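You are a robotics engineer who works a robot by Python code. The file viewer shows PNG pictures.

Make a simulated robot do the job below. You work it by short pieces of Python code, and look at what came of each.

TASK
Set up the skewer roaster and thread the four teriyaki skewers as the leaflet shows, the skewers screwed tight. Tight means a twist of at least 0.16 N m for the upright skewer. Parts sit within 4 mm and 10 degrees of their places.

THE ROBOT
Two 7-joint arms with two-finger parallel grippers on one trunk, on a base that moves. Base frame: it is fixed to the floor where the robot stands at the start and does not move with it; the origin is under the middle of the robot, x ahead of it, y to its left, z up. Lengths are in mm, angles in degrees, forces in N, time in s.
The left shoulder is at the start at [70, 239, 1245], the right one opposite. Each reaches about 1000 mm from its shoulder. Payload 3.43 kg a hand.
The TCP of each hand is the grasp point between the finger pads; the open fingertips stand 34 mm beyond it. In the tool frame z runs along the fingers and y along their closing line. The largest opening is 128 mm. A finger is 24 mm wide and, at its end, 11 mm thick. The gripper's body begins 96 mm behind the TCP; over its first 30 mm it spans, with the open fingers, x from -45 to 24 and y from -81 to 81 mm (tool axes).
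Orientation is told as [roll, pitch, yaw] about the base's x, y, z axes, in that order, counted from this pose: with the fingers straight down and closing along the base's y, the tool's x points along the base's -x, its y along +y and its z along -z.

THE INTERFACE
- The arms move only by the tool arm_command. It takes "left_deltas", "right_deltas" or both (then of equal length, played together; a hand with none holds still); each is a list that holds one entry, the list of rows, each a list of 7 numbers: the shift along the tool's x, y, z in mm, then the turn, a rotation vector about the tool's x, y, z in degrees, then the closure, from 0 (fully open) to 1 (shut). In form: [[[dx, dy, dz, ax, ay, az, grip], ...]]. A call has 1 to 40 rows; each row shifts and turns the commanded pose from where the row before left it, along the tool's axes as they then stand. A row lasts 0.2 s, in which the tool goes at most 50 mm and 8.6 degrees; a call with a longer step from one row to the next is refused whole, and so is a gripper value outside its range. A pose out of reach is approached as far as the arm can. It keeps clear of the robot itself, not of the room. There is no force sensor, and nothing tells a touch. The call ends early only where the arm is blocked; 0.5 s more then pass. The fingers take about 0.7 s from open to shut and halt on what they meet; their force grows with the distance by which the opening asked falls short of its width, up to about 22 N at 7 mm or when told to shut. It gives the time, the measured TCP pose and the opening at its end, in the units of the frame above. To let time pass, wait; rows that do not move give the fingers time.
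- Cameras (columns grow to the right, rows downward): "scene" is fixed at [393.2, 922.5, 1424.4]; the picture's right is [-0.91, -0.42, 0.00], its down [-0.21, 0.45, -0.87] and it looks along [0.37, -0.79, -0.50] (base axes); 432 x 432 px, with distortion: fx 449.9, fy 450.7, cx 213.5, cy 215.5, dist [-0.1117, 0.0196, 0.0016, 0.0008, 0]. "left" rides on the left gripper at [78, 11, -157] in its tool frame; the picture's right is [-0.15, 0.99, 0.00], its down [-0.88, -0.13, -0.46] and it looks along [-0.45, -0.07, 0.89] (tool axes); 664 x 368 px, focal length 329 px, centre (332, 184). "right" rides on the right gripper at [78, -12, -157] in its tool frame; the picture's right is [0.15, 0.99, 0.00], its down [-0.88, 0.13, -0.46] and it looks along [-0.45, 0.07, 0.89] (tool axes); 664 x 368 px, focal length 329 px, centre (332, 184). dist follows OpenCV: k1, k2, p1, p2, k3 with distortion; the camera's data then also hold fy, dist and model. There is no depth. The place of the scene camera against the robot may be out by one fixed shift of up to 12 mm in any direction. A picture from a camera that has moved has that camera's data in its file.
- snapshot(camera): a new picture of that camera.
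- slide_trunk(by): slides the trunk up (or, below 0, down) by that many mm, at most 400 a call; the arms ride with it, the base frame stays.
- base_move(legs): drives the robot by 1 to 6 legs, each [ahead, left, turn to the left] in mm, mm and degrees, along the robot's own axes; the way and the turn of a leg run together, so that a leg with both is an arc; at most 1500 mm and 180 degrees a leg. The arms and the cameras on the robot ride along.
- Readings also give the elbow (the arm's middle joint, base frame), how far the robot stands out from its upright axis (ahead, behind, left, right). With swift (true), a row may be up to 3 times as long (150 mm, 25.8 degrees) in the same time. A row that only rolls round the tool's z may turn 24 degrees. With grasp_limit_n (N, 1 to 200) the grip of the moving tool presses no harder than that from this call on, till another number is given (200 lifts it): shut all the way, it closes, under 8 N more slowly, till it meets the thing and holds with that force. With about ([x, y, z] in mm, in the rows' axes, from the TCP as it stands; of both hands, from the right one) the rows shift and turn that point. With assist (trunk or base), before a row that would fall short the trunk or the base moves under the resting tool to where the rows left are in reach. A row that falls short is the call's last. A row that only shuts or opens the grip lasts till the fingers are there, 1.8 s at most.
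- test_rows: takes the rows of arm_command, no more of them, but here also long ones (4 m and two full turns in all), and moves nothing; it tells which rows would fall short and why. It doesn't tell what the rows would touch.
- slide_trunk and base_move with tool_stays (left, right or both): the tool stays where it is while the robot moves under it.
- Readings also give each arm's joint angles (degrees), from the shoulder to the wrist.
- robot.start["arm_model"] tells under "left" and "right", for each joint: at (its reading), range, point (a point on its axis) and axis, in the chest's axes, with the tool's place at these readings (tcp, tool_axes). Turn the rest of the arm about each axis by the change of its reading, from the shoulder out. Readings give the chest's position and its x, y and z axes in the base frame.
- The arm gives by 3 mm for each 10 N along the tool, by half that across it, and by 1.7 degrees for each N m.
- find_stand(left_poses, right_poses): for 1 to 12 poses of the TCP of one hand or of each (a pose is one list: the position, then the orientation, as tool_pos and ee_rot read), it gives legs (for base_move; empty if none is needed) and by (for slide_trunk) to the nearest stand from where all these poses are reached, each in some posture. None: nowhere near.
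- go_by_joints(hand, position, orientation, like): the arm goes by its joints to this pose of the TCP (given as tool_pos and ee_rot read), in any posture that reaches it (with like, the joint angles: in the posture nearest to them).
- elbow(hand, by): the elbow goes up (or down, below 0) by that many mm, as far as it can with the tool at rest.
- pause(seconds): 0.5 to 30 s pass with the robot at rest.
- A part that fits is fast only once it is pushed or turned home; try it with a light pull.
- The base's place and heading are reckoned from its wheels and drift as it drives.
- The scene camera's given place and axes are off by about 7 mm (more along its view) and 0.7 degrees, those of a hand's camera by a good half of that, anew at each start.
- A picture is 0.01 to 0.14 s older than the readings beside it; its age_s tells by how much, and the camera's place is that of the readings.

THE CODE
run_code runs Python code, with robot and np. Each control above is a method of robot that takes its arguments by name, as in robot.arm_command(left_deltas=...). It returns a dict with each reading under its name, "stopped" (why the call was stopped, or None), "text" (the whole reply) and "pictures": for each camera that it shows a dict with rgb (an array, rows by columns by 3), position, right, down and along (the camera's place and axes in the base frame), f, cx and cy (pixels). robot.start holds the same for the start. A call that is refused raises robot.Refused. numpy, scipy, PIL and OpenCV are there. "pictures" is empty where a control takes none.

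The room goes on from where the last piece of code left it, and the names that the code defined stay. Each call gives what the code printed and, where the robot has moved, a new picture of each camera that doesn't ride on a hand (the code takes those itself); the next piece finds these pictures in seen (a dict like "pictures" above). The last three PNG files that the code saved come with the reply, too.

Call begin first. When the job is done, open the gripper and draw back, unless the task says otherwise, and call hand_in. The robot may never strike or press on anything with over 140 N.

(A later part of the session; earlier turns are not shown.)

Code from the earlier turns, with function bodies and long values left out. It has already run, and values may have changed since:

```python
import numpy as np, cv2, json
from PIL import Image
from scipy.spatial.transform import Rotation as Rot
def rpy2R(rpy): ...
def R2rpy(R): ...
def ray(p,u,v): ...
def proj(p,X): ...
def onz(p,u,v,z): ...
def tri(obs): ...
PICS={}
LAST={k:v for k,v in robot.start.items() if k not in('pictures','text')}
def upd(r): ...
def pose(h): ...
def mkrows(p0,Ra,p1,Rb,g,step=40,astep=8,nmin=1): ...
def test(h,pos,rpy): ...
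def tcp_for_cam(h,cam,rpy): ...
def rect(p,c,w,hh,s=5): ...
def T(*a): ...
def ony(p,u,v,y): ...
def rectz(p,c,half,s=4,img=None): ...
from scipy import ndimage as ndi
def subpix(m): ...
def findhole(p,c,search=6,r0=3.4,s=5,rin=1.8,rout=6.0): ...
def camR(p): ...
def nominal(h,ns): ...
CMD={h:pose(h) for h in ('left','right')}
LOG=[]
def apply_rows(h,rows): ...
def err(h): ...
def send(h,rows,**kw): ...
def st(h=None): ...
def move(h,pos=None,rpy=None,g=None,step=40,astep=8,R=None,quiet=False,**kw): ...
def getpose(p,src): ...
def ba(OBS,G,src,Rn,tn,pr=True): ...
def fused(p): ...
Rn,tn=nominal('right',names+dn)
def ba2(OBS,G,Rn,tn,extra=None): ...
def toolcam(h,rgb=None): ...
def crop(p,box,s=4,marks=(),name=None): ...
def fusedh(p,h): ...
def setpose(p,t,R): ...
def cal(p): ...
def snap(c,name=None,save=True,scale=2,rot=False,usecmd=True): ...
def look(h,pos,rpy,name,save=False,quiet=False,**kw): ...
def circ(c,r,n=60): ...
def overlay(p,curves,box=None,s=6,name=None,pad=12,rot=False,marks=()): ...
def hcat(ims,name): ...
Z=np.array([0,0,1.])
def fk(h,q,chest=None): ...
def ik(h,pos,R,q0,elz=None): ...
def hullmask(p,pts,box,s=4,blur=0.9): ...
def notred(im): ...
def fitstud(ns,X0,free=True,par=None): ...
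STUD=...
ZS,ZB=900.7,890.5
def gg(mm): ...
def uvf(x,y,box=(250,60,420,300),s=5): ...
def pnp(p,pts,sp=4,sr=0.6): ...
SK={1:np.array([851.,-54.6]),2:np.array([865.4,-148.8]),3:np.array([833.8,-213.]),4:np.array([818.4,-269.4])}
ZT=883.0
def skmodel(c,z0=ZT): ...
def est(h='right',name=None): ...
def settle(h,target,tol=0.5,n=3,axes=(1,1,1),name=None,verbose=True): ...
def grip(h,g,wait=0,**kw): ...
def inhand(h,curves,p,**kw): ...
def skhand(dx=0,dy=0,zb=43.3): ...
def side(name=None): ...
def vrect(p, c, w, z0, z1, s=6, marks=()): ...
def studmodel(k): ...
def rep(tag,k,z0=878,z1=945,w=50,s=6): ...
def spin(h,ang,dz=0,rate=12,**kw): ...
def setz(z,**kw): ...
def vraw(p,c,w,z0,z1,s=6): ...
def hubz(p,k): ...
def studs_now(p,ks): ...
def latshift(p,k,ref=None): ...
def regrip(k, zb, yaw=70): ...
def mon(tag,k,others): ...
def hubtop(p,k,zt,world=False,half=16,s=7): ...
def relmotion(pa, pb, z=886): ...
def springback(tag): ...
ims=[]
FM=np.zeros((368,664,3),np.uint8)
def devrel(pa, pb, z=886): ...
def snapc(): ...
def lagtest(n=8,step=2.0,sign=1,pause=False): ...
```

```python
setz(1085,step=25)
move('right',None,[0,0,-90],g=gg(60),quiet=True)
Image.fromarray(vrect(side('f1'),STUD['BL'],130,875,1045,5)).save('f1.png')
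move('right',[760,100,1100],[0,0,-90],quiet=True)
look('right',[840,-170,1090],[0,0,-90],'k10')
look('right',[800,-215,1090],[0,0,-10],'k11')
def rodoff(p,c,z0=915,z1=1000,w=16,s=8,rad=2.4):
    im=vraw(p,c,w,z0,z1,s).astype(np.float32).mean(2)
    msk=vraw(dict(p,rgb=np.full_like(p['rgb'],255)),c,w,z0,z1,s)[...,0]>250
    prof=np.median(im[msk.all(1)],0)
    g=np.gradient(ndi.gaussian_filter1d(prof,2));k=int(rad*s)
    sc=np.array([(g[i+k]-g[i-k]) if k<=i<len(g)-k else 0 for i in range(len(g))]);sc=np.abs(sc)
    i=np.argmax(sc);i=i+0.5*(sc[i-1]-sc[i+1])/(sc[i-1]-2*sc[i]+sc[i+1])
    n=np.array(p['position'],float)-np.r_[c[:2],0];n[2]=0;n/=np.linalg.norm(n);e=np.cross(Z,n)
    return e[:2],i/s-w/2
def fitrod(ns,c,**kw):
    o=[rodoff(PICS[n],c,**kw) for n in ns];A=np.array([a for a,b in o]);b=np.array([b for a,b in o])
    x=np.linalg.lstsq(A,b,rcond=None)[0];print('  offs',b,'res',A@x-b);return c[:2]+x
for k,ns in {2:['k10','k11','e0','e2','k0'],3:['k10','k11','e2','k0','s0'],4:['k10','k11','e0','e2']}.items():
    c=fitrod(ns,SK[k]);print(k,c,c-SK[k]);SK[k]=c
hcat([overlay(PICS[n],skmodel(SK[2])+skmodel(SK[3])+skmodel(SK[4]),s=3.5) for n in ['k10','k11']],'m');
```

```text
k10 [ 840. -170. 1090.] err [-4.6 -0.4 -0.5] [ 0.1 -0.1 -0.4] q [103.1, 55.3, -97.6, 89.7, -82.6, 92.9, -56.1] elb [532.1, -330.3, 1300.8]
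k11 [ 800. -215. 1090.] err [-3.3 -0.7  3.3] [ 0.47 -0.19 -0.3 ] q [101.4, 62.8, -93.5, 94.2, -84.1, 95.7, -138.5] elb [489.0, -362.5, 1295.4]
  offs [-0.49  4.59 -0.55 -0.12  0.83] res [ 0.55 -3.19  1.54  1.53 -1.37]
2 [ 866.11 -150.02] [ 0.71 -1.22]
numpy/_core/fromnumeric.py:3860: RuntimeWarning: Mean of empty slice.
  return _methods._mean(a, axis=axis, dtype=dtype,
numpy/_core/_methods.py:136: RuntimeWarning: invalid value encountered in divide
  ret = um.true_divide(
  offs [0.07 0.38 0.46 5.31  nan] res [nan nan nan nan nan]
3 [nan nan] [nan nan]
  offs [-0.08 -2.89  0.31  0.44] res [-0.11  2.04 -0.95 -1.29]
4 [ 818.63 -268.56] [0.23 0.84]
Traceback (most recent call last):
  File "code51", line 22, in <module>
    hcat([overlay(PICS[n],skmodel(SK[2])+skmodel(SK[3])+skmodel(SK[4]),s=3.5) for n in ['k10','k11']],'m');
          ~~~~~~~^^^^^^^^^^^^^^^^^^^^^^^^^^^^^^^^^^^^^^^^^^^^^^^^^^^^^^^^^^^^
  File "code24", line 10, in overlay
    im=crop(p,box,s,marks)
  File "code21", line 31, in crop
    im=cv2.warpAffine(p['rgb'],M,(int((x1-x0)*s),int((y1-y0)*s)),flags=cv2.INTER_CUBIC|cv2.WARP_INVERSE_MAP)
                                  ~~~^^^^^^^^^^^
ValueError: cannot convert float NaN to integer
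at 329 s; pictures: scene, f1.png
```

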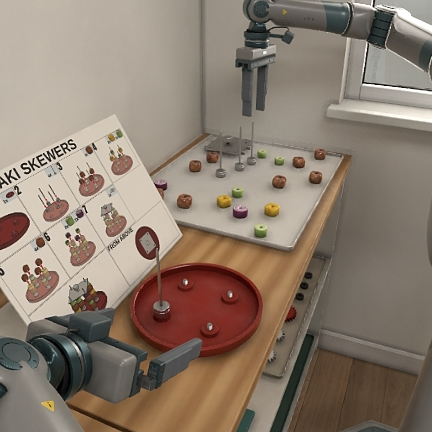

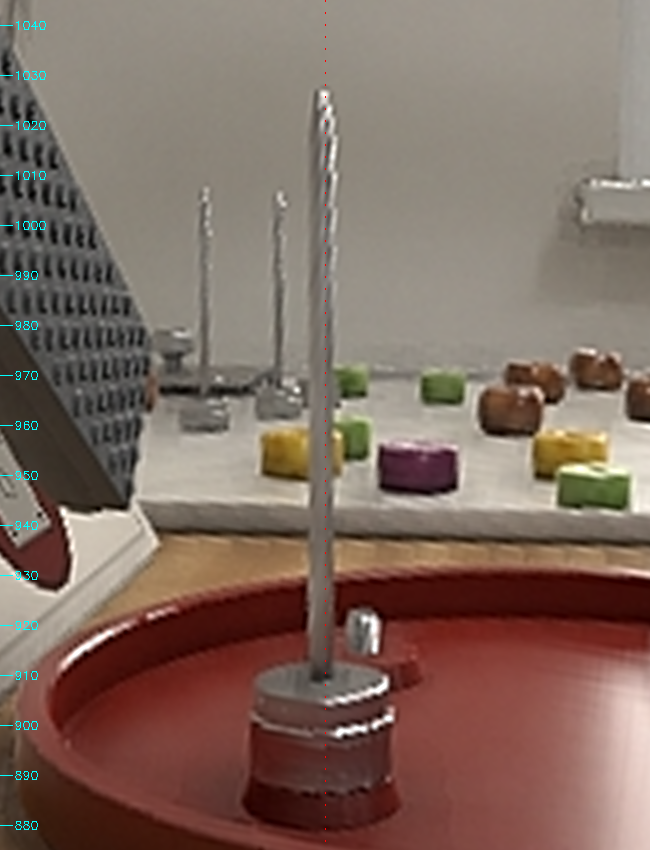

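```python
SK={2:np.array([865.4,-148.8]),3:np.array([833.8,-213.]),4:np.array([818.4,-269.4])}
hcat([overlay(PICS[n],skmodel(SK[2])+skmodel(SK[3])+skmodel(SK[4]),s=4) for n in ['k10','k11']],'m');
for n in ['k10','k11']:
    p=PICS[n];print(p['tcp'],p['T'][0],p['raw']['position']-rpy2R(p['rpy'])@tn)
print([ (l[1][0].round(),(l[2][0]-l[1][0]).round(1)) for l in LOG[-6:]])
```

```text
[ 835.4 -170.4 1089.5] [ 835.89 -170.4  1089.54] [ 836.49 -170.33 1089.56]
[ 796.7 -215.7 1093.3] [ 796.4  -215.51 1093.37] [ 795.72 -214.93 1093.51]
[(array([718., 425., 930.]), array([-0.9,  0. ,  2.3])), (array([ 718.,  425., 1085.]), array([-1.1, -0.1,  6.1])), (array([ 718.,  425., 1085.]), array([-0.8, -0.1,  3.7])), (array([ 760.,  100., 1100.]), array([0. , 2.5, 5.5])), (array([ 840., -170., 1090.]), array([-4.5, -0.6, -0.2])), (array([ 800., -215., 1090.]), array([-3.5, -0.3,  3.1]))]
at 329 s; pictures: m.png
```

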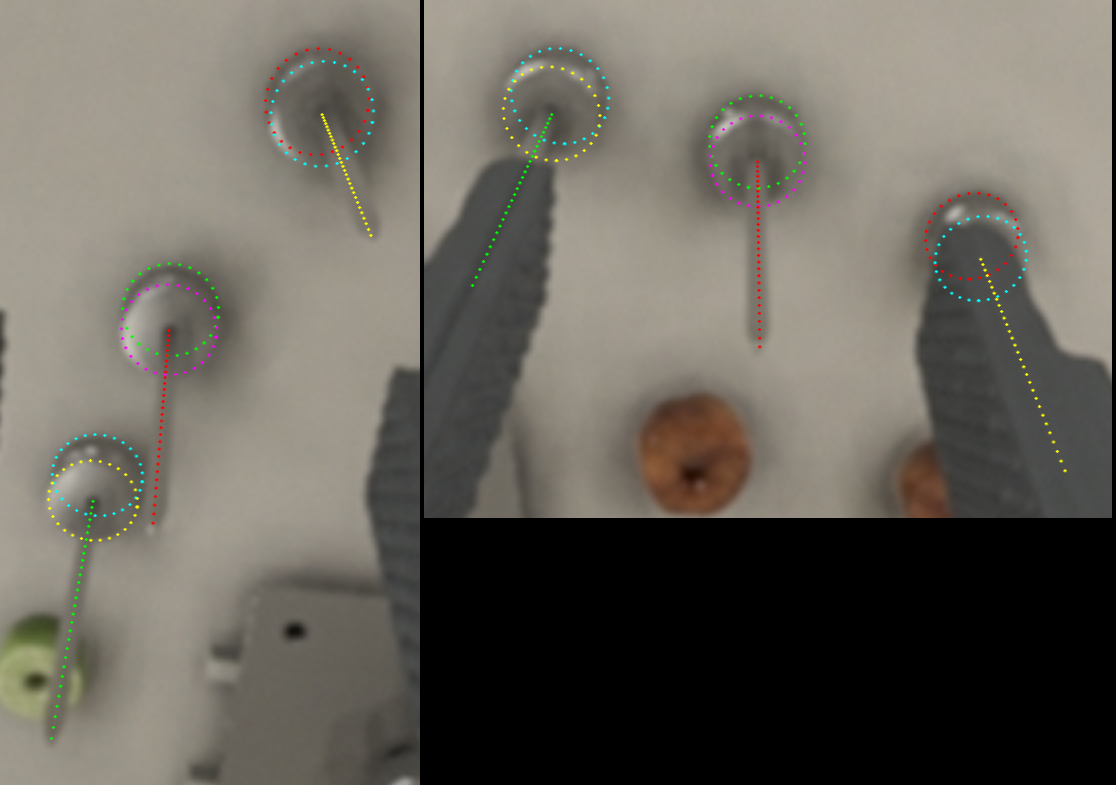

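```python
def resync(h='right',k=0.5):
    t,R,p=est(h);pc,Rc=CMD[h]
    rv=Rot.from_matrix(R@Rc.T).as_rotvec()
    CMD[h]=(pc+k*(t-pc),Rot.from_rotvec(k*rv).as_matrix()@Rc)
    return (t-pc).round(1),np.degrees(rv).round(2)
def pause(s=0.5): upd(robot.pause(seconds=s))
print(resync('right',0.8))
def approach_sk(i,yaw):
    move('right',[*SK[i],1090],[0,0,yaw],g=gg(50),quiet=True);pause();print(resync())
    move('right',[*SK[i],1090],[0,0,yaw],quiet=True)
    move('right',[*SK[i],980],[0,0,yaw],quiet=True,step=20);pause();print(resync())
    move('right',[*SK[i],934],[0,0,yaw],quiet=True,step=12);pause();print(resync())
    move('right',[*SK[i],928],[0,0,yaw],quiet=True,step=4);pause()
    p=settle2([*SK[i],926.5])
    hcat([overlay(p,skmodel(SK[i]),box=(280,120,380,280),s=5),inhand('right',skhand(),p,box=(280,120,380,280),s=5)],'m');st('right')
def settle2(target,tol=(0.6,0.6,0.7),n=4,verbose=True,gain=0.75):
    for i in range(n+1):
        t,R,p=est('right');d=np.array(target,float)-t
        if verbose: print('  true',t,'d',d)
        if (np.abs(d)<tol).all() or i==n: return p
        move('right',CMD['right'][0]+gain*d,quiet=True);pause()
approach_sk(2,-100)
```

```text
(array([-3.6, -0.5,  3.4]), array([ 0.46, -0.19, -0.32]))
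(array([-1.2,  1. , -0.2]), array([-0.26,  0.25,  0.22]))
(array([ 1.3, -1.3, -0. ]), array([-0.12, -0.12,  0.09]))
(array([ 0.3,  0.1, -0.2]), array([-0.07, -0.12,  0.06]))
  true [ 866.44 -150.29  927.56] d [-1.04  1.49 -1.06]
  true [ 865.24 -148.36  927.16] d [ 0.16 -0.44 -0.66]
right cmd [ 864.6 -147.7  927.2] [   0.   -0. -100.] err [ 0.5 -1.2 -0.5] [-0.1 -0.1  0.1] gap 49.7 q [89.4, 49.9, -102.1, 84.2, -89.3, 77.3, -46.2] elb [567.2, -303.9, 1237.5] t 338.7
at 339 s; pictures: scene, m.png
```

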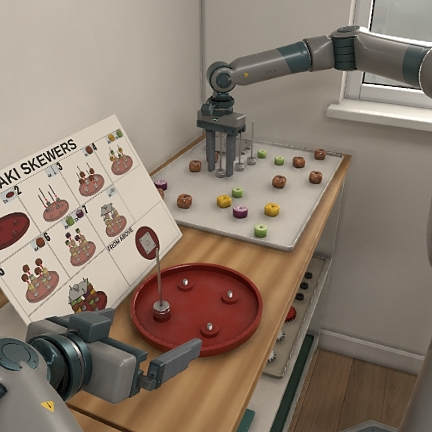

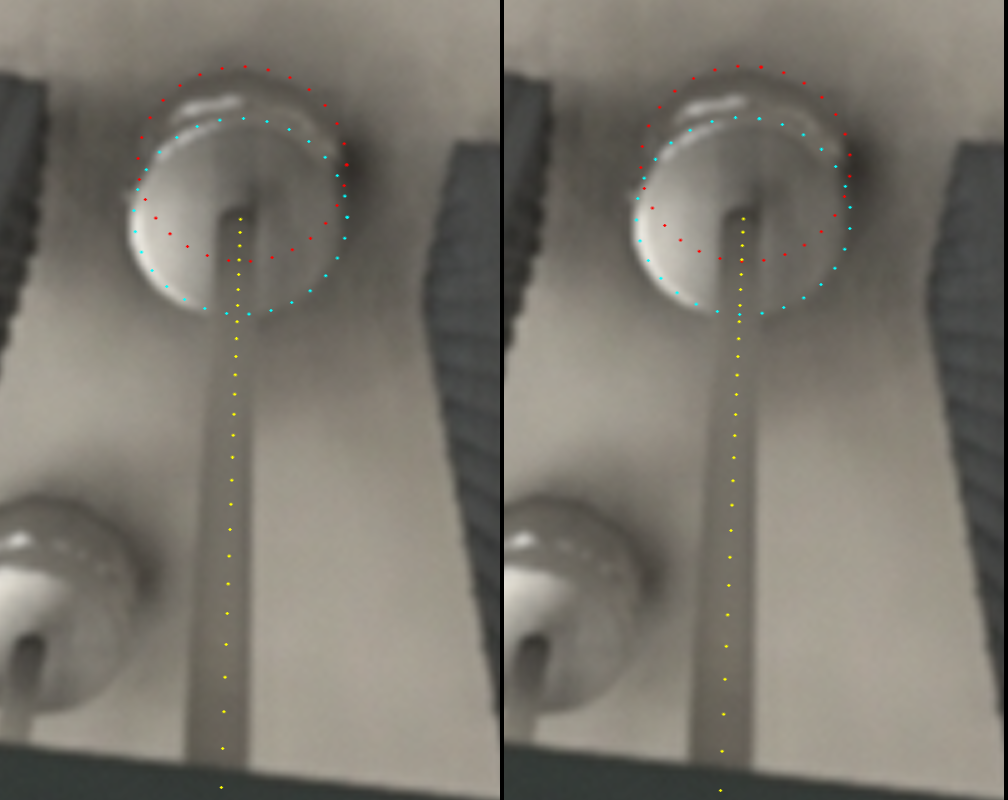

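```python
def take_sk(i,k):
    global ZBH
    grip('right',gg(34));g=grip('right',1.0,1);t,R,p=est('right');ZBH=t[2]-ZT;print('gap',g,'zb',ZBH)
    move('right',CMD['right'][0]+[0,0,20],quiet=True,step=8)
    setz(1090,step=30);pause();print(resync())
    a=inhand('right',skhand(zb=ZBH),est('right')[2],box=(290,125,370,280),s=5)
    move('right',[740,130,1090],[0,0,-50],quiet=True)
    move('right',[*STUD[k],1090],[0,0,0],quiet=True);pause();print(resync())
    move('right',[*STUD[k],990],[0,0,0],quiet=True,step=20);pause();print(resync())
    p=est('right','h0')[2];print('studs',studs_now(p,[k]))
    b=overlay(p,studmodel(k),box=(290,90,370,200),s=5)
    zz=ZS+ZBH+4
    move('right',[*STUD[k],zz],[0,0,0],quiet=True,step=10);pause()
    p=settle2([*STUD[k],zz],tol=(0.6,0.6,1.5))
    hcat([a,b,overlay(p,studmodel(k),box=(290,110,370,200),s=5),vrect(side(),STUD[k],60,878,960,7)],'m');st('right')
take_sk(2,'BR')
```

```text
gap 27.3 zb 45.11413064384806
(array([ 0.5,  1.6, -0. ]), array([-0.17,  0.01, -0.3 ]))
(array([ 1.8, -1.5,  0.2]), array([ 0.31,  0.04, -0.03]))
(array([-0.2,  0.1,  0.6]), array([ 0.15,  0.18, -0.1 ]))
studs {}
  true [718.01 336.02 949.64] d [ 2.19 -0.62  0.17]
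  true [720.9  336.58 950.86] d [-0.7  -1.18 -1.04]
  true [720.49 334.28 950.37] d [-0.29  1.12 -0.56]
  true [719.46 334.22 949.29] d [0.74 1.18 0.53]
  true [719.66 335.51 950.89] d [ 0.54 -0.11 -1.08]
right cmd [721.7 335.8 949.1] [0. 0. 0.] err [-2.1 -0.3  1.6] [-0.4  0.  -0.1] gap 27.3 q [89.7, 4.4, -99.1, 97.8, -91.7, 81.2, -86.7] elb [698.2, 1.5, 1239.8] t 356.6
at 357 s; pictures: scene, m.png
```

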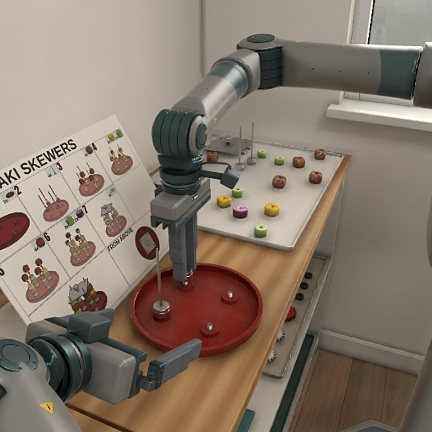

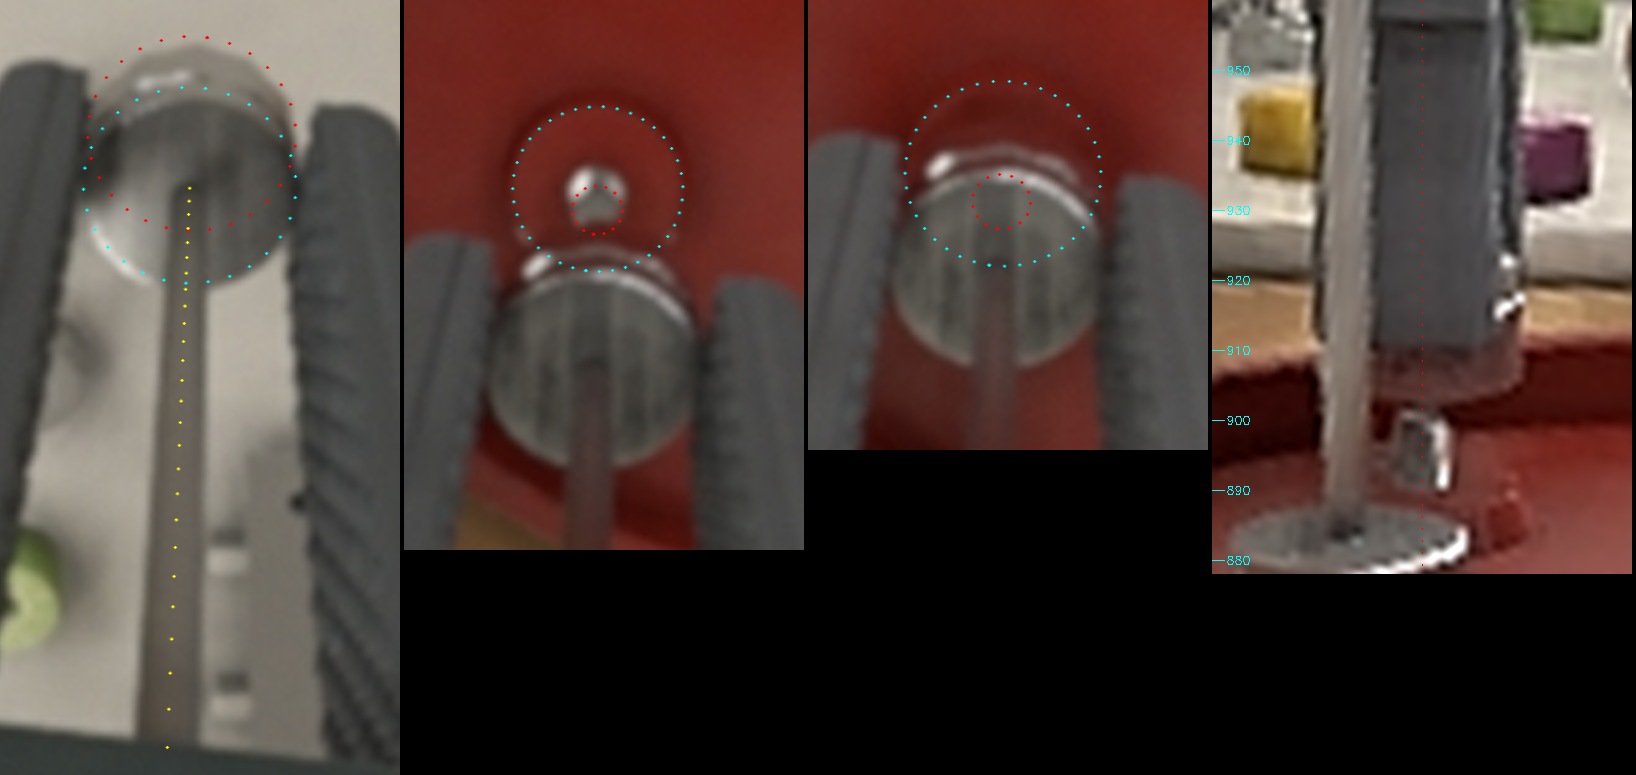

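```python
def seat(k,zbh):
    global ims
    ims=[];t=est('right')[0];off=t[2]-CMD['right'][0][2];print('off',off)
    for dz in (1.0,-1.5,-3.5,-5.5):
        setz(ZS+zbh+dz-off,step=2);t=rep(f'd{dz}',k)
        print('     hub bottom vs stud top',round(t[2]-zbh-ZS,1))
        if t[2]-(ZS+zbh+dz)>2.3: break
    hcat(ims,'m')
seat('BR',44.5)
```

```text
off 1.754812011341187
d1.0 cmd [721.65 335.78 944.45] true [719.4  335.26 944.63] yaw -0.1 roterr [-0.41  0.03 -0.11] gap 27.3 q7 -86.7
     hub bottom vs stud top -0.6
d-1.5 cmd [721.65 335.78 941.95] true [720.21 335.37 943.06] yaw -0.2 roterr [-0.34  0.11 -0.18] gap 27.3 q7 -87.0
     hub bottom vs stud top -2.1
d-3.5 cmd [721.65 335.78 939.95] true [720.16 335.36 941.32] yaw -0.1 roterr [-0.35  0.18 -0.11] gap 27.1 q7 -87.0
     hub bottom vs stud top -3.9
d-5.5 cmd [721.65 335.78 937.95] true [719.56 335.61 940.66] yaw -0.1 roterr [-0.28  0.13 -0.11] gap 27.1 q7 -87.1
     hub bottom vs stud top -4.5
at 361 s; pictures: scene, m.png
```

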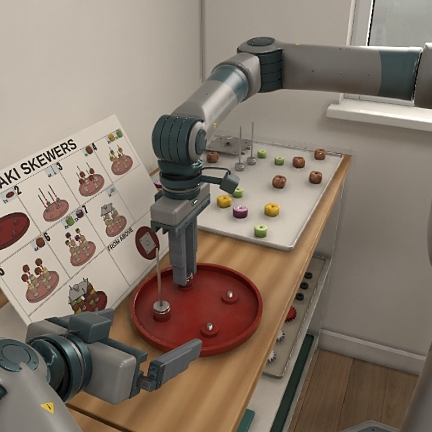

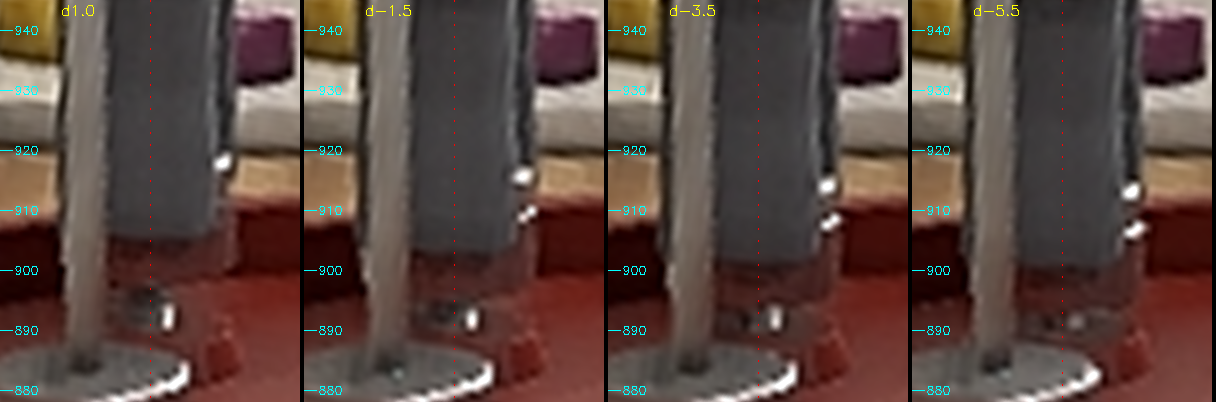

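```python
def regrip(k,zb):
    grip('right',gg(40))
    spin('right',-(LAST['right_joint angles'][6]+157),0,rate=22);pause()
    t,R,p=est('right');rv=Rot.from_matrix(R@CMD['right'][1].T).as_rotvec()
    CMD['right']=(CMD['right'][0],Rot.from_rotvec(0.5*rv).as_matrix()@CMD['right'][1])
    y=R2rpy(CMD['right'][1])[2];move('right',None,[0,0,y],quiet=True)
    p=settle2([*STUD[k],zb+43.5],tol=(0.8,0.8,0.9),n=3,verbose=False)
    g=grip('right',1.0)
    print(' regrip at',p['T'][0],'cmd',CMD['right'][0],'q7',LAST['right_joint angles'][6],'gap',g)
def stroke(k,tag,end=160,piece=80):
    gaps=[LAST['right_finger_gap']];ang=end-LAST['right_joint angles'][6];n=int(np.ceil(ang/piece))
    for i in range(n):
        spin('right',ang/n,1.25*ang/n/360);gaps.append(LAST['right_finger_gap'])
    t=rep(tag,k);print('      turned',round(ang),'gaps',gaps,'hub',[float(x) for x in hubz(PICS[tag+'s'],k)])
    ims.append(vrect(PICS[tag+'s'],STUD[k],24,1000,1050,8))
    return ang
ims=[];TOT=stroke('BR','a',end=160)
for i in range(3):
    regrip('BR',896.3-TOT/360*1.25);TOT+=stroke('BR',f'b{i}')
print(TOT);hcat(ims,'m');
```

```text
a cmd [721.65 335.78 937.09] true [719.96 336.2  940.03] yaw 112.8 roterr [-0.06  0.16 -0.11] gap 26.9 q7 159.4
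      turned 247 gaps [27.1, 26.9, 26.9, 26.9, 26.9] hub [895.83, 0.4, 0.65]
 regrip at [720.37 334.82 938.64] cmd [721.54 336.29 936.63] q7 -156.1 gap 27.6
b0 cmd [721.54 336.29 935.53] true [720.45 335.03 937.49] yaw 112.9 roterr [-0.09  0.24 -0.17] gap 27.6 q7 158.5
      turned 316 gaps [27.6, 27.6, 27.6, 27.6, 27.6] hub [894.71, 0.68, 0.68]
 regrip at [721.41 334.2  938.44] cmd [722.   336.38 934.77] q7 -156.0 gap 26.8
b1 cmd [722.   336.38 933.67] true [721.28 335.38 936.22] yaw 112.4 roterr [-0.29 -0.01  0.07] gap 26.8 q7 158.9
      turned 316 gaps [26.8, 26.8, 26.8, 26.8, 26.8] hub [893.65, -0.52, 0.75]
 regrip at [719.67 335.14 936.98] cmd [722.   336.38 933.67] q7 -155.1 gap 27.1
b2 cmd [722.   336.38 932.58] true [720.91 335.51 936.17] yaw 113.3 roterr [-0.52  0.17  0.11] gap 27.1 q7 158.1
      turned 315 gaps [27.1, 27.1, 27.1, 27.1, 27.1] hub [892.37, 0.07, 0.74]
1194.3000000000002
at 418 s; pictures: scene, m.png
```

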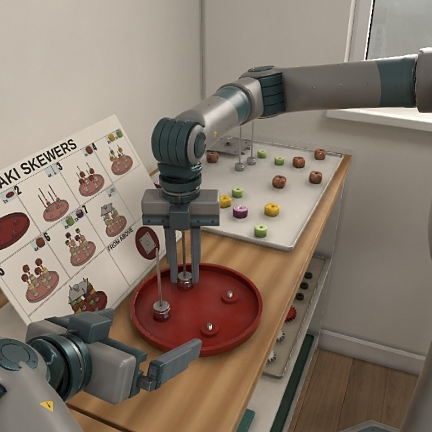

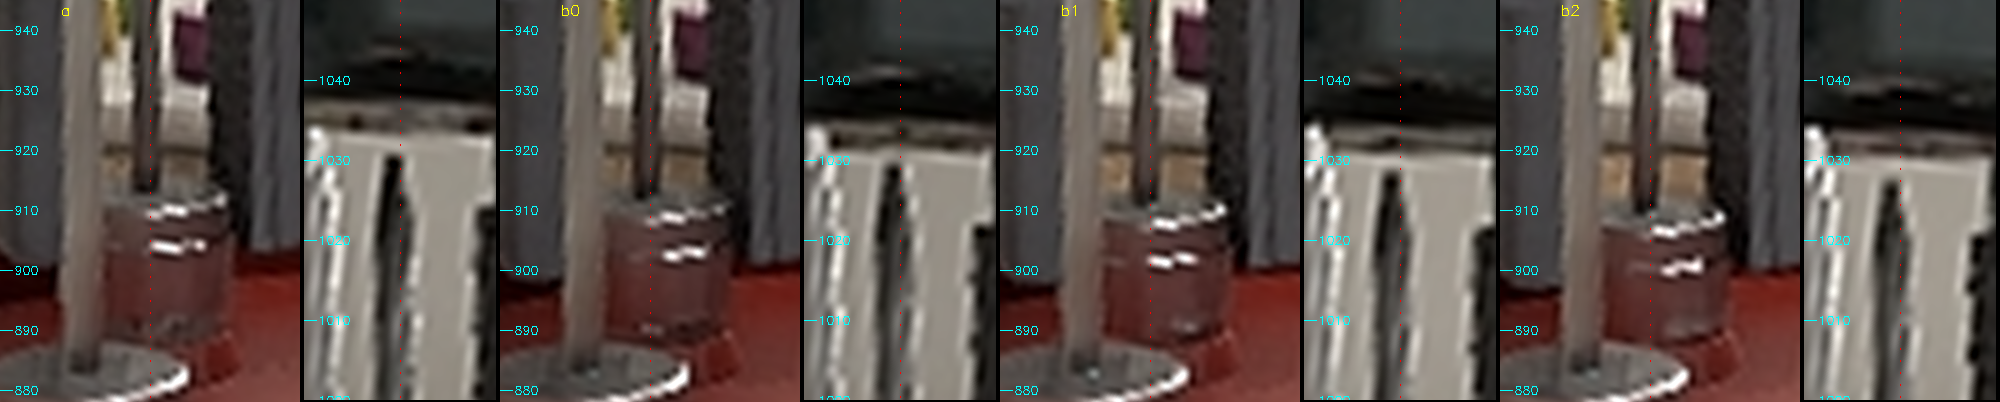

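```python
def tighten(k,zb):
    global TOT
    for rnd in range(3):
        regrip(k,zb);gaps=[LAST['right_finger_gap']];slip=0
        while LAST['right_joint angles'][6]<135:
            spin('right',19,0.05,rate=9.5);gaps.append(LAST['right_finger_gap']);TOT+=19
            if max(gaps)-min(gaps)>=0.45: slip+=1
            if slip>=4: break
        print('  gaps',gaps,'TOT',TOT)
        if slip>=4: return True
        zb=max(891,zb-1.0)
    return False
def torquetest(nmax=14):
    # 2 degree steps; let go at a step where the hand lags most
    pa=snapc();out=[];tot=0
    for i in range(nmax):
        spin('right',2.0);pb=snapc();a,d,cc=devrel(pa,pb);tot+=a;pa=pb
        out.append((round(tot,2),LAST['right_finger_gap']))
        if tot-min([0]+[o[0] for o in out])>0.42: break
    print('  lag',[tuple(map(float,o)) for o in out])
    springback('w')
ims=[]
print(tighten('BR',892.3))
torquetest()
t=rep('fin','BR');print(hubz(PICS['fins'],'BR'))
hcat(ims,'m');
```

```text
regrip at [721.17 336.21 935.88] cmd [721.28 336.3  930.91] q7 -155.1 gap 26.7
  gaps [26.7, 26.8, 26.8, 26.8, 26.8, 26.8, 26.8, 26.8, 26.8, 26.8, 26.8, 26.8, 26.8, 26.8, 27.6, 26.7, 26.8] TOT 1498.3000000000002
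 regrip at [720.65 336.07 935.08] cmd [721.82 336.26 929.  ] q7 -154.9 gap 26.9
  gaps [26.9, 26.9, 26.6, 27.2, 26.7, 26.9, 27.3] TOT 1612.3000000000002
True
  lag [(0.32, 27.3), (0.29, 27.3), (0.12, 27.1), (0.37, 27.0), (0.5, 27.0)]
springback (-0.557, array([0.82, 0.1 ]), 0.925) q7 -31.9 -31.4 yaw -55.4 -56.1
fin cmd [721.82 336.26 928.7 ] true [720.09 336.26 934.  ] yaw -56.1 roterr [-0.33  0.1  -0.05] gap 40.0 q7 -31.4
(np.float64(891.55), np.float64(-0.46), 0.75)
at 458 s; pictures: scene, m.png
```

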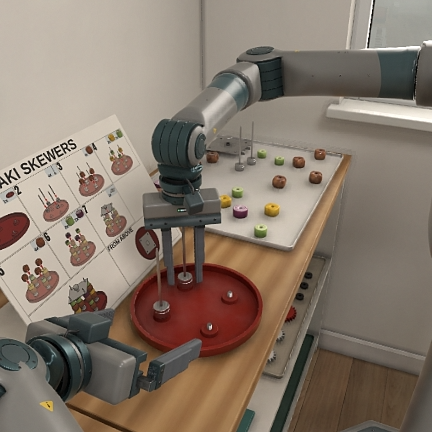

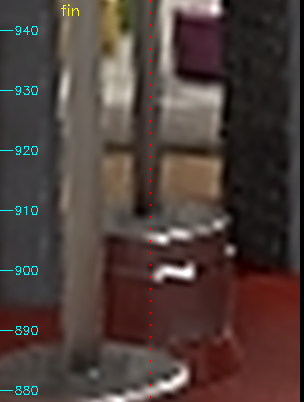

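```python
def leave():
    print(resync('right',0.9))
    move('right',[*CMD['right'][0][:2],1090],quiet=True,step=25);pause();print(resync())
leave()
move('right',[760,100,1095],[0,0,-90],g=gg(50),quiet=True)
approach_sk(3,-105)
```

```text
(array([-1.7,  0. ,  5.3]), array([-0.33,  0.1 , -0.05]))
(array([ 2.8, -2.5,  1.6]), array([-0.04,  0.03,  0.05]))
(array([ 1.3, -0.4, -1.4]), array([ 0.26, -0.04,  0.25]))
(array([-0.6,  0.1, -2.2]), array([ 0.29, -0.01,  0.31]))
(array([ 0.2, -0.3, -0.6]), array([ 0.25, -0.01, -0.21]))
  true [ 833.69 -213.19  927.17] d [ 0.11  0.19 -0.67]
right cmd [ 833.8 -213.   928. ] [   0.   -0. -105.] err [-0.1 -0.4 -0.5] [-0.1 -0.2 -0.1] gap 50.0 q [80.9, 58.0, -89.4, 86.6, -94.7, 82.5, -46.3] elb [520.7, -343.8, 1213.0] t 472.0
at 472 s; pictures: scene, m.png
```

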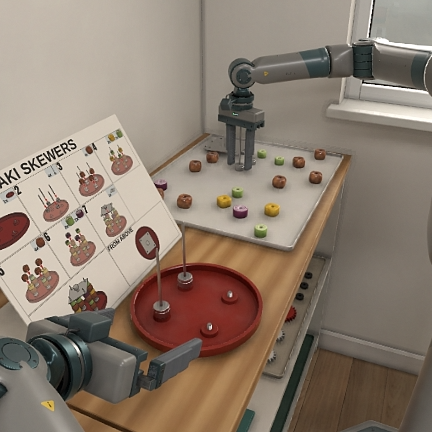

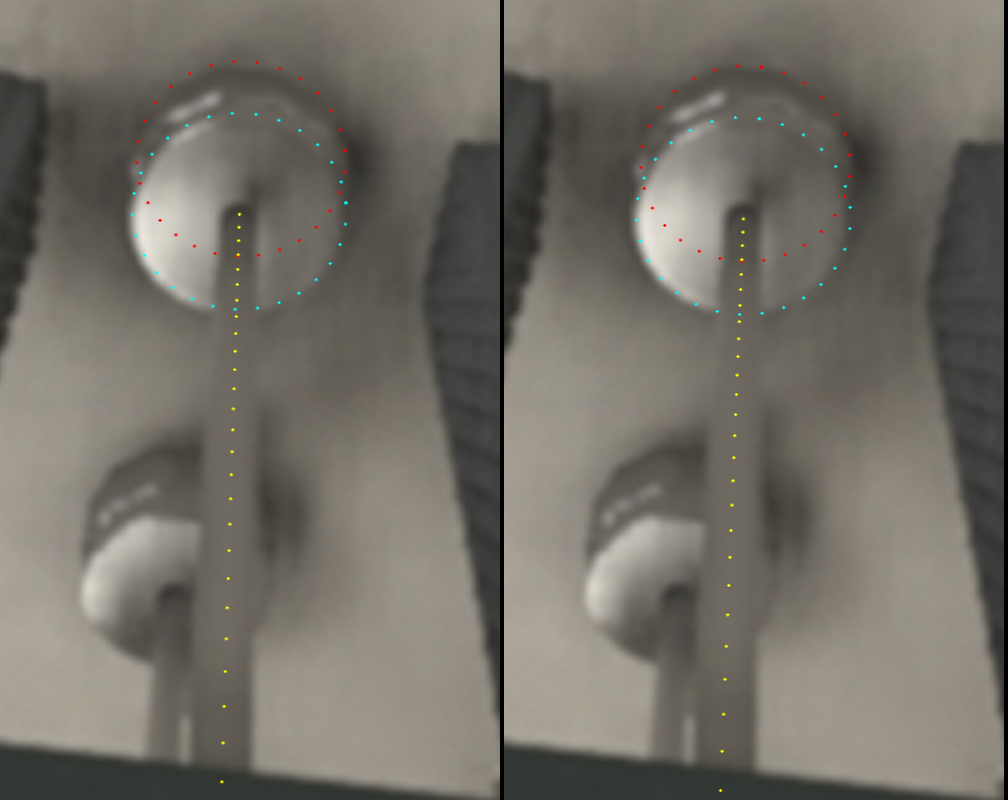

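```python
take_sk(3,'FR')
```

```text
gap 26.5 zb 44.2958121953684
(array([ 0.9,  0.7, -5.2]), array([-0.21, -0.03, -0.12]))
(array([0.3, 0.5, 3.9]), array([ 0.29,  0.2 , -0.08]))
(array([-2. ,  1.4, -0.2]), array([-0.28,  0.07, -0.04]))
studs {}
  true [630.5  332.25 948.34] d [-0.4   0.85  0.66]
  true [630.3  333.74 948.39] d [-0.2  -0.64  0.6 ]
  true [630.32 333.2  950.07] d [-0.22 -0.1  -1.07]
right cmd [629.6 333.3 949.9] [-0.  0.  0.] err [0.6 0.  0.3] [-0.2 -0.4 -0.1] gap 25.9 q [82.2, 4.5, -92.1, 112.5, -98.7, 90.7, -72.2] elb [699.7, -1.0, 1190.2] t 488.5
at 488 s; pictures: scene, m.png
```

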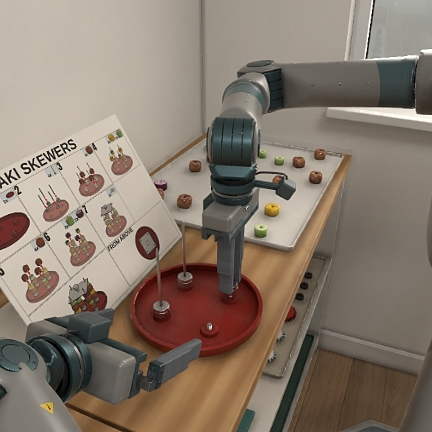

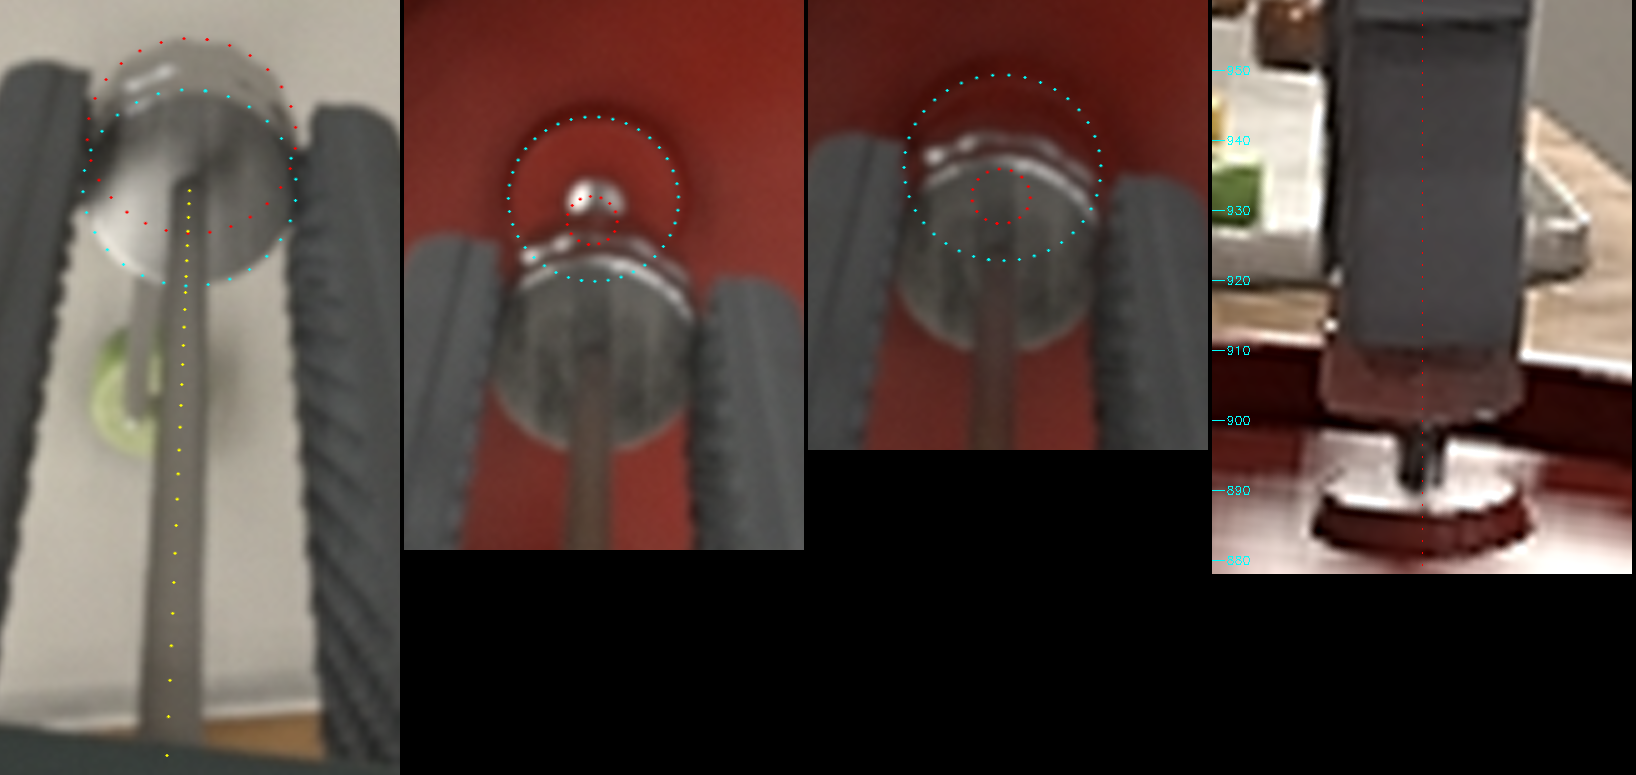

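```python
seat('FR',48.0)
```

```text
off 0.1213432756428574
d1.0 cmd [629.65 333.26 949.58] true [629.01 333.3  949.39] yaw -0.1 roterr [-0.2  -0.31 -0.11] gap 25.9 q7 -72.0
     hub bottom vs stud top 0.7
d-1.5 cmd [629.65 333.26 947.08] true [629.97 333.03 947.25] yaw -0.1 roterr [-0.05 -0.38 -0.07] gap 25.9 q7 -72.0
     hub bottom vs stud top -1.4
d-3.5 cmd [629.65 333.26 945.08] true [630.51 332.86 945.  ] yaw -0.1 roterr [ 0.03 -0.47 -0.09] gap 25.9 q7 -72.1
     hub bottom vs stud top -3.7
d-5.5 cmd [629.65 333.26 943.08] true [629.94 332.53 943.18] yaw -0.1 roterr [-0.08 -0.33 -0.1 ] gap 25.8 q7 -72.2
     hub bottom vs stud top -5.5
at 493 s; pictures: scene, m.png
```

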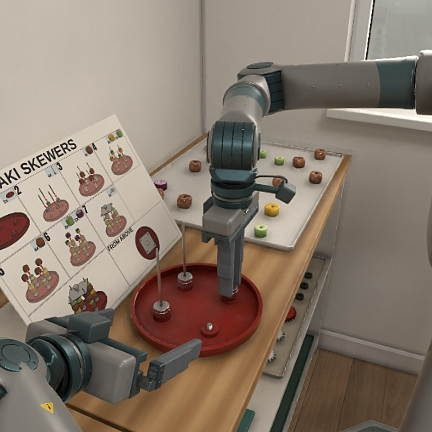

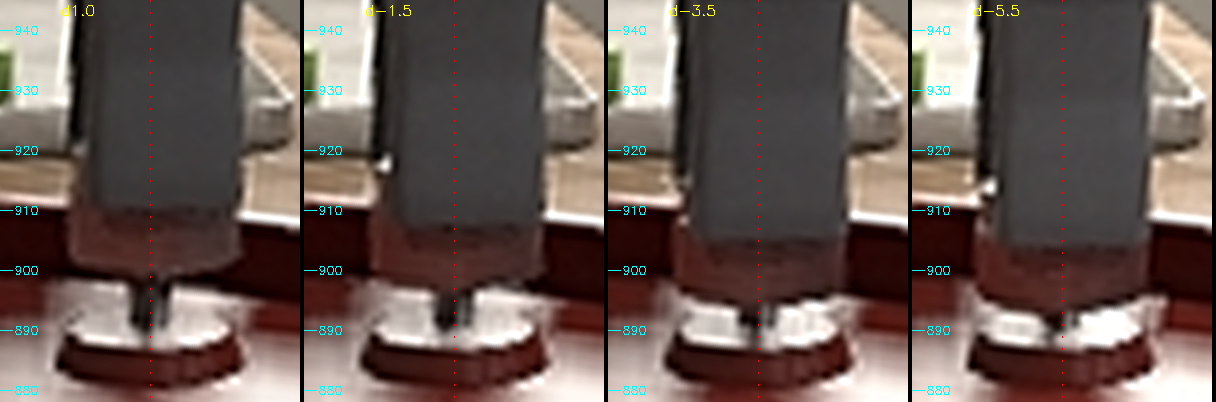

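```python
ims=[]
setz(CMD['right'][0][2]-2);rep('p','FR')
TOT=stroke('FR','a',end=160)
for i in range(3):
    regrip('FR',896.3-TOT/360*1.25);TOT+=stroke('FR',f'b{i}')
print(TOT);hcat(ims,'m');
```

```text
p cmd [629.65 333.26 941.08] true [629.98 332.54 943.17] yaw -0.1 roterr [-0.08 -0.31 -0.09] gap 25.3 q7 -72.4
a cmd [629.65 333.26 940.27] true [630.07 333.72 942.61] yaw 127.8 roterr [-0.04  0.    0.22] gap 25.3 q7 157.8
      turned 232 gaps [25.3, 25.3, 25.3, 25.3] hub [895.74, 0.29, 0.52]
 regrip at [630.69 333.46 938.99] cmd [629.81 334.   938.51] q7 -154.0 gap 27.4
b0 cmd [629.81 334.   937.42] true [630.84 332.78 938.77] yaw 128.8 roterr [ 0.12  0.26 -0.  ] gap 27.4 q7 157.3
      turned 314 gaps [27.4, 27.4, 27.4, 27.4, 27.4] hub [894.85, 1.48, 0.54]
 regrip at [629.99 333.32 937.53] cmd [628.77 333.98 935.89] q7 -154.6 gap 26.6
b1 cmd [628.77 333.98 934.79] true [630.16 333.43 936.74] yaw 129.0 roterr [ 0.05 -0.01  0.08] gap 26.5 q7 156.5
      turned 315 gaps [26.6, 26.6, 26.6, 26.5, 26.5] hub [893.72, 1.01, 0.48]
 regrip at [630.04 334.29 936.87] cmd [630.3  334.21 934.48] q7 -154.0 gap 27.1
b2 cmd [630.3  334.21 933.39] true [631.47 331.66 936.48] yaw 128.4 roterr [-0.28 -0.16 -0.1 ] gap 26.9 q7 157.4
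      turned 314 gaps [27.1, 27.1, 27.1, 26.7, 26.9] hub [892.42, 0.39, 0.53]
1175.0
at 552 s; pictures: scene
```

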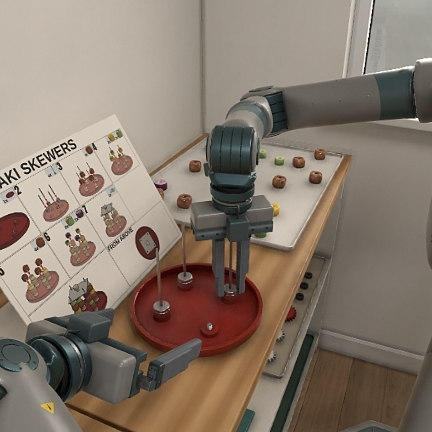

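```python
st('right')
hcat(ims[-4:],'m0')
ims=[]
print(tighten('FR',892.3))
torquetest()
t=rep('fin','FR');print(hubz(PICS['fins'],'FR'))
hcat(ims,'m');st('right')
```

```text
right cmd [630.3 334.2 933.4] [  0.    0.  128.5] err [ 1.  -2.7  3.1] [-0.2 -0.2 -0.1] gap 26.9 q [74.9, 4.5, -86.4, 112.1, -103.5, 98.0, 157.4] elb [687.1, -0.1, 1138.3] t 551.8
 regrip at [629.68 333.12 935.61] cmd [629.57 333.62 931.74] q7 -153.9 gap 27.3
  gaps [27.3, 27.3, 27.3, 27.3, 27.3, 27.3, 27.3, 27.3, 27.3, 27.3, 27.3, 27.3, 27.3, 27.3, 26.8, 26.6, 27.1] TOT 1479.0
 regrip at [630.19 333.28 934.46] cmd [629.57 333.62 930.94] q7 -153.4 gap 27.3
  gaps [27.3, 27.0, 27.0, 27.3, 26.7, 27.0, 27.0, 26.6] TOT 1612.0
True
  lag [(0.29, 26.6), (0.59, 26.6)]
springback (-0.567, array([-0.09, -0.11]), 0.871) q7 -17.6 -17.1 yaw -54.5 -55.2
fin cmd [629.57 333.62 930.59] true [629.85 332.75 938.38] yaw -55.2 roterr [-0.17 -0.02 -0.27] gap 39.9 q7 -17.1
(np.float64(891.65), np.float64(0.23), 0.61)
right cmd [629.6 333.6 930.6] [  0.    0.  -54.9] err [ 0.3 -0.8  7.8] [-0.1  0.  -0.3] gap 39.9 q [83.4, 4.4, -96.1, 112.0, -98.8, 86.5, -17.1] elb [695.8, 2.0, 1202.2] t 592.2
at 592 s; pictures: scene, m0.png, m.png
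```

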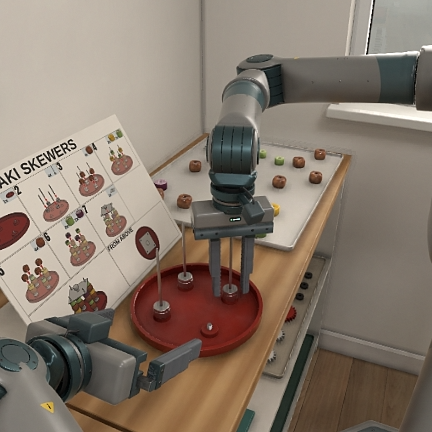

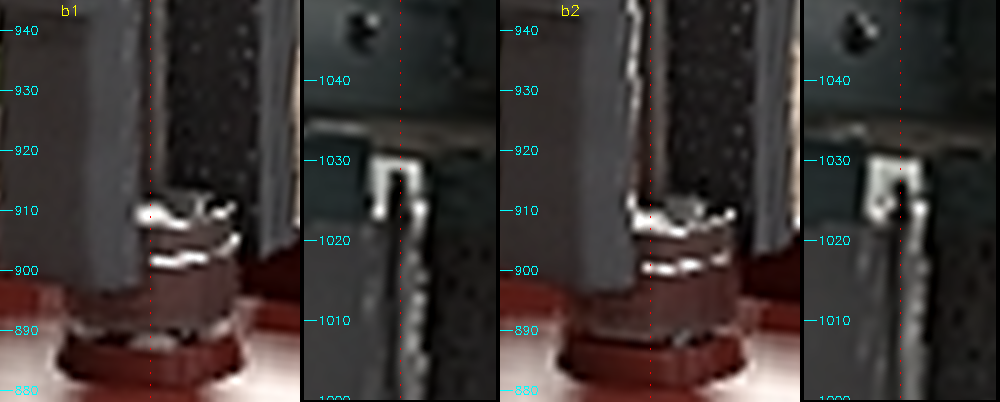

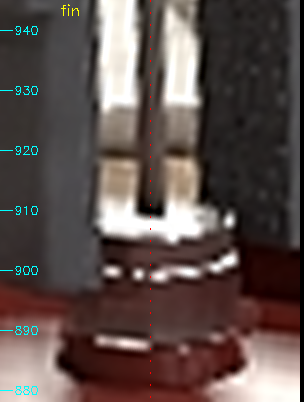

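```python
leave()
move('right',[740,100,1095],[0,0,-90],g=gg(50),quiet=True)
r=upd(robot.elbow(hand='right',by=90));st('right');print(resync('right',0.8))
approach_sk(4,-100)
p=settle2([*SK[4],925.0])
hcat([overlay(p,skmodel(SK[4]),box=(280,120,380,280),s=5),inhand('right',skhand(zb=42),p,box=(280,120,380,280),s=5)],'m');st('right')
```

```text
(array([ 0.3, -0.9,  7.8]), array([-0.17, -0.02, -0.27]))
(array([ 0.8,  0.3, -1.6]), array([-0.04,  0.02, -0.05]))
right cmd [ 740.  100. 1095.] [  0.  -0. -90.] err [ 1.2 -1.2  0.3] [0.2 0.1 0.5] gap 49.7 q [111.3, 34.8, -104.4, 113.1, -74.7, 81.5, -16.0] elb [614.2, -214.8, 1370.4] t 597.9
(array([ 1.2, -0.8,  0.1]), array([0.15, 0.07, 0.44]))
(array([-2.1,  0.6, -0.7]), array([ 0.26, -0.24, -0.02]))
(array([ 0.7,  1.8, -1.2]), array([-0.34, -0.29,  0.09]))
(array([-0.7, -0.3,  0.1]), array([ 0.21,  0.1 , -0.01]))
  true [ 818.3  -268.72  927.82] d [ 0.1  -0.68 -1.32]
  true [ 818.4  -269.19  927.82] d [-0.   -0.21 -1.32]
  true [ 819.13 -269.7   926.89] d [-0.73  0.3  -0.39]
  true [ 817.15 -271.15  925.76] d [1.25 1.75 0.74]
  true [ 819.62 -269.33  925.6 ] d [-1.22 -0.07  0.9 ]
right cmd [ 818.9 -268.5  926.3] [   0.   -0. -100.] err [ 0.1 -1.2 -1.2] [0.2 0.1 0. ] gap 49.7 q [97.6, 60.9, -114.0, 84.0, -84.2, 73.0, -59.0] elb [501.5, -356.3, 1259.5] t 611.6
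  true [ 819.62 -269.33  925.6 ] d [-1.22 -0.07 -0.6 ]
  true [ 819.32 -268.9   925.7 ] d [-0.92 -0.5  -0.7 ]
  true [ 817.97 -269.66  924.64] d [0.43 0.26 0.36]
right cmd [ 817.3 -269.   925.3] [   0.   -0. -100.] err [ 0.2 -0.7 -0.8] [0.2 0.1 0. ] gap 49.7 q [97.5, 61.0, -114.1, 84.4, -84.3, 72.9, -58.8] elb [502.5, -357.4, 1255.7] t 613.4
at 613 s; pictures: scene, m.png
```

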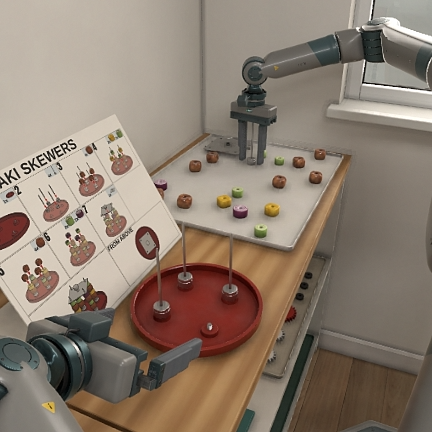

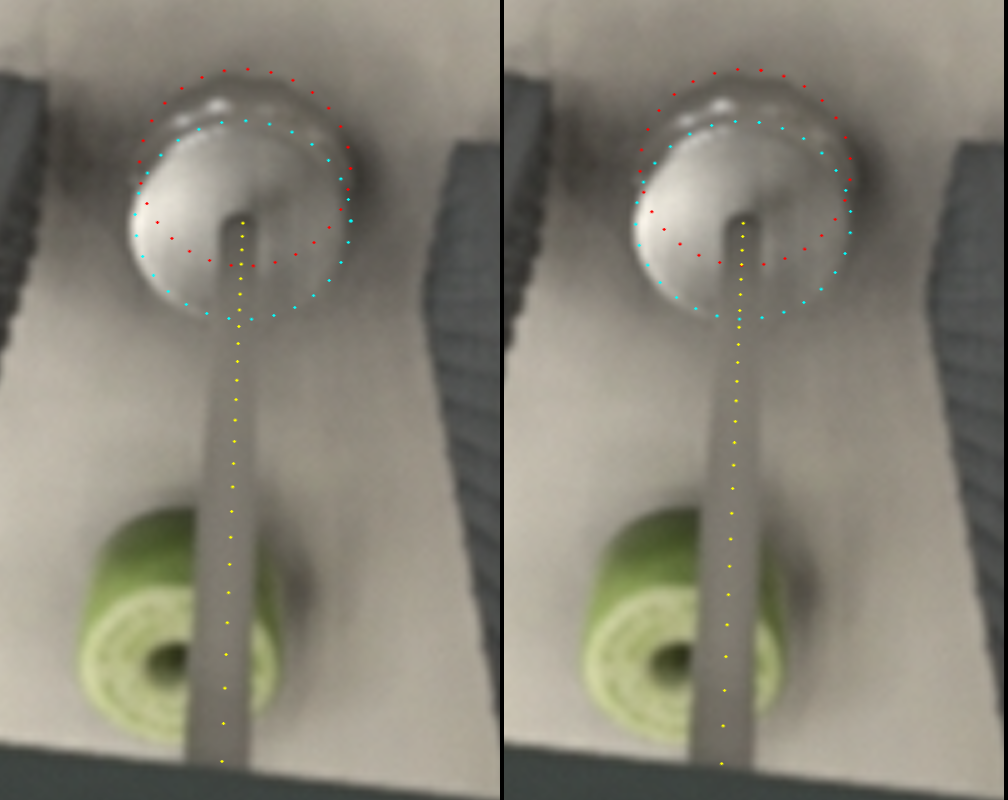

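```python
take_sk(4,'FL')
```

```text
gap 26.8 zb 41.91912173773676
(array([ 2.6, -0.7,  1.3]), array([-0.3 ,  0.02,  0.04]))
(array([-0.1,  2.2, -1.7]), array([-0.07, -0.24, -0.21]))
(array([ 2.3, -0.4,  1.5]), array([-0.09, -0.19, -0.26]))
studs {}
  true [629.56 423.05 947.23] d [-1.96  0.05 -0.61]
  true [627.74 423.05 946.63] d [-0.14  0.05 -0.01]
right cmd [626.1 423.1 946.2] [-0.  0.  0.] err [ 1.3 -0.2  0.3] [ 0.2  0.1 -0.1] gap 26.7 q [96.0, -9.0, -104.8, 99.8, -86.9, 73.3, -72.8] elb [688.4, 97.6, 1278.7] t 629.6
at 630 s; pictures: scene, m.png
```

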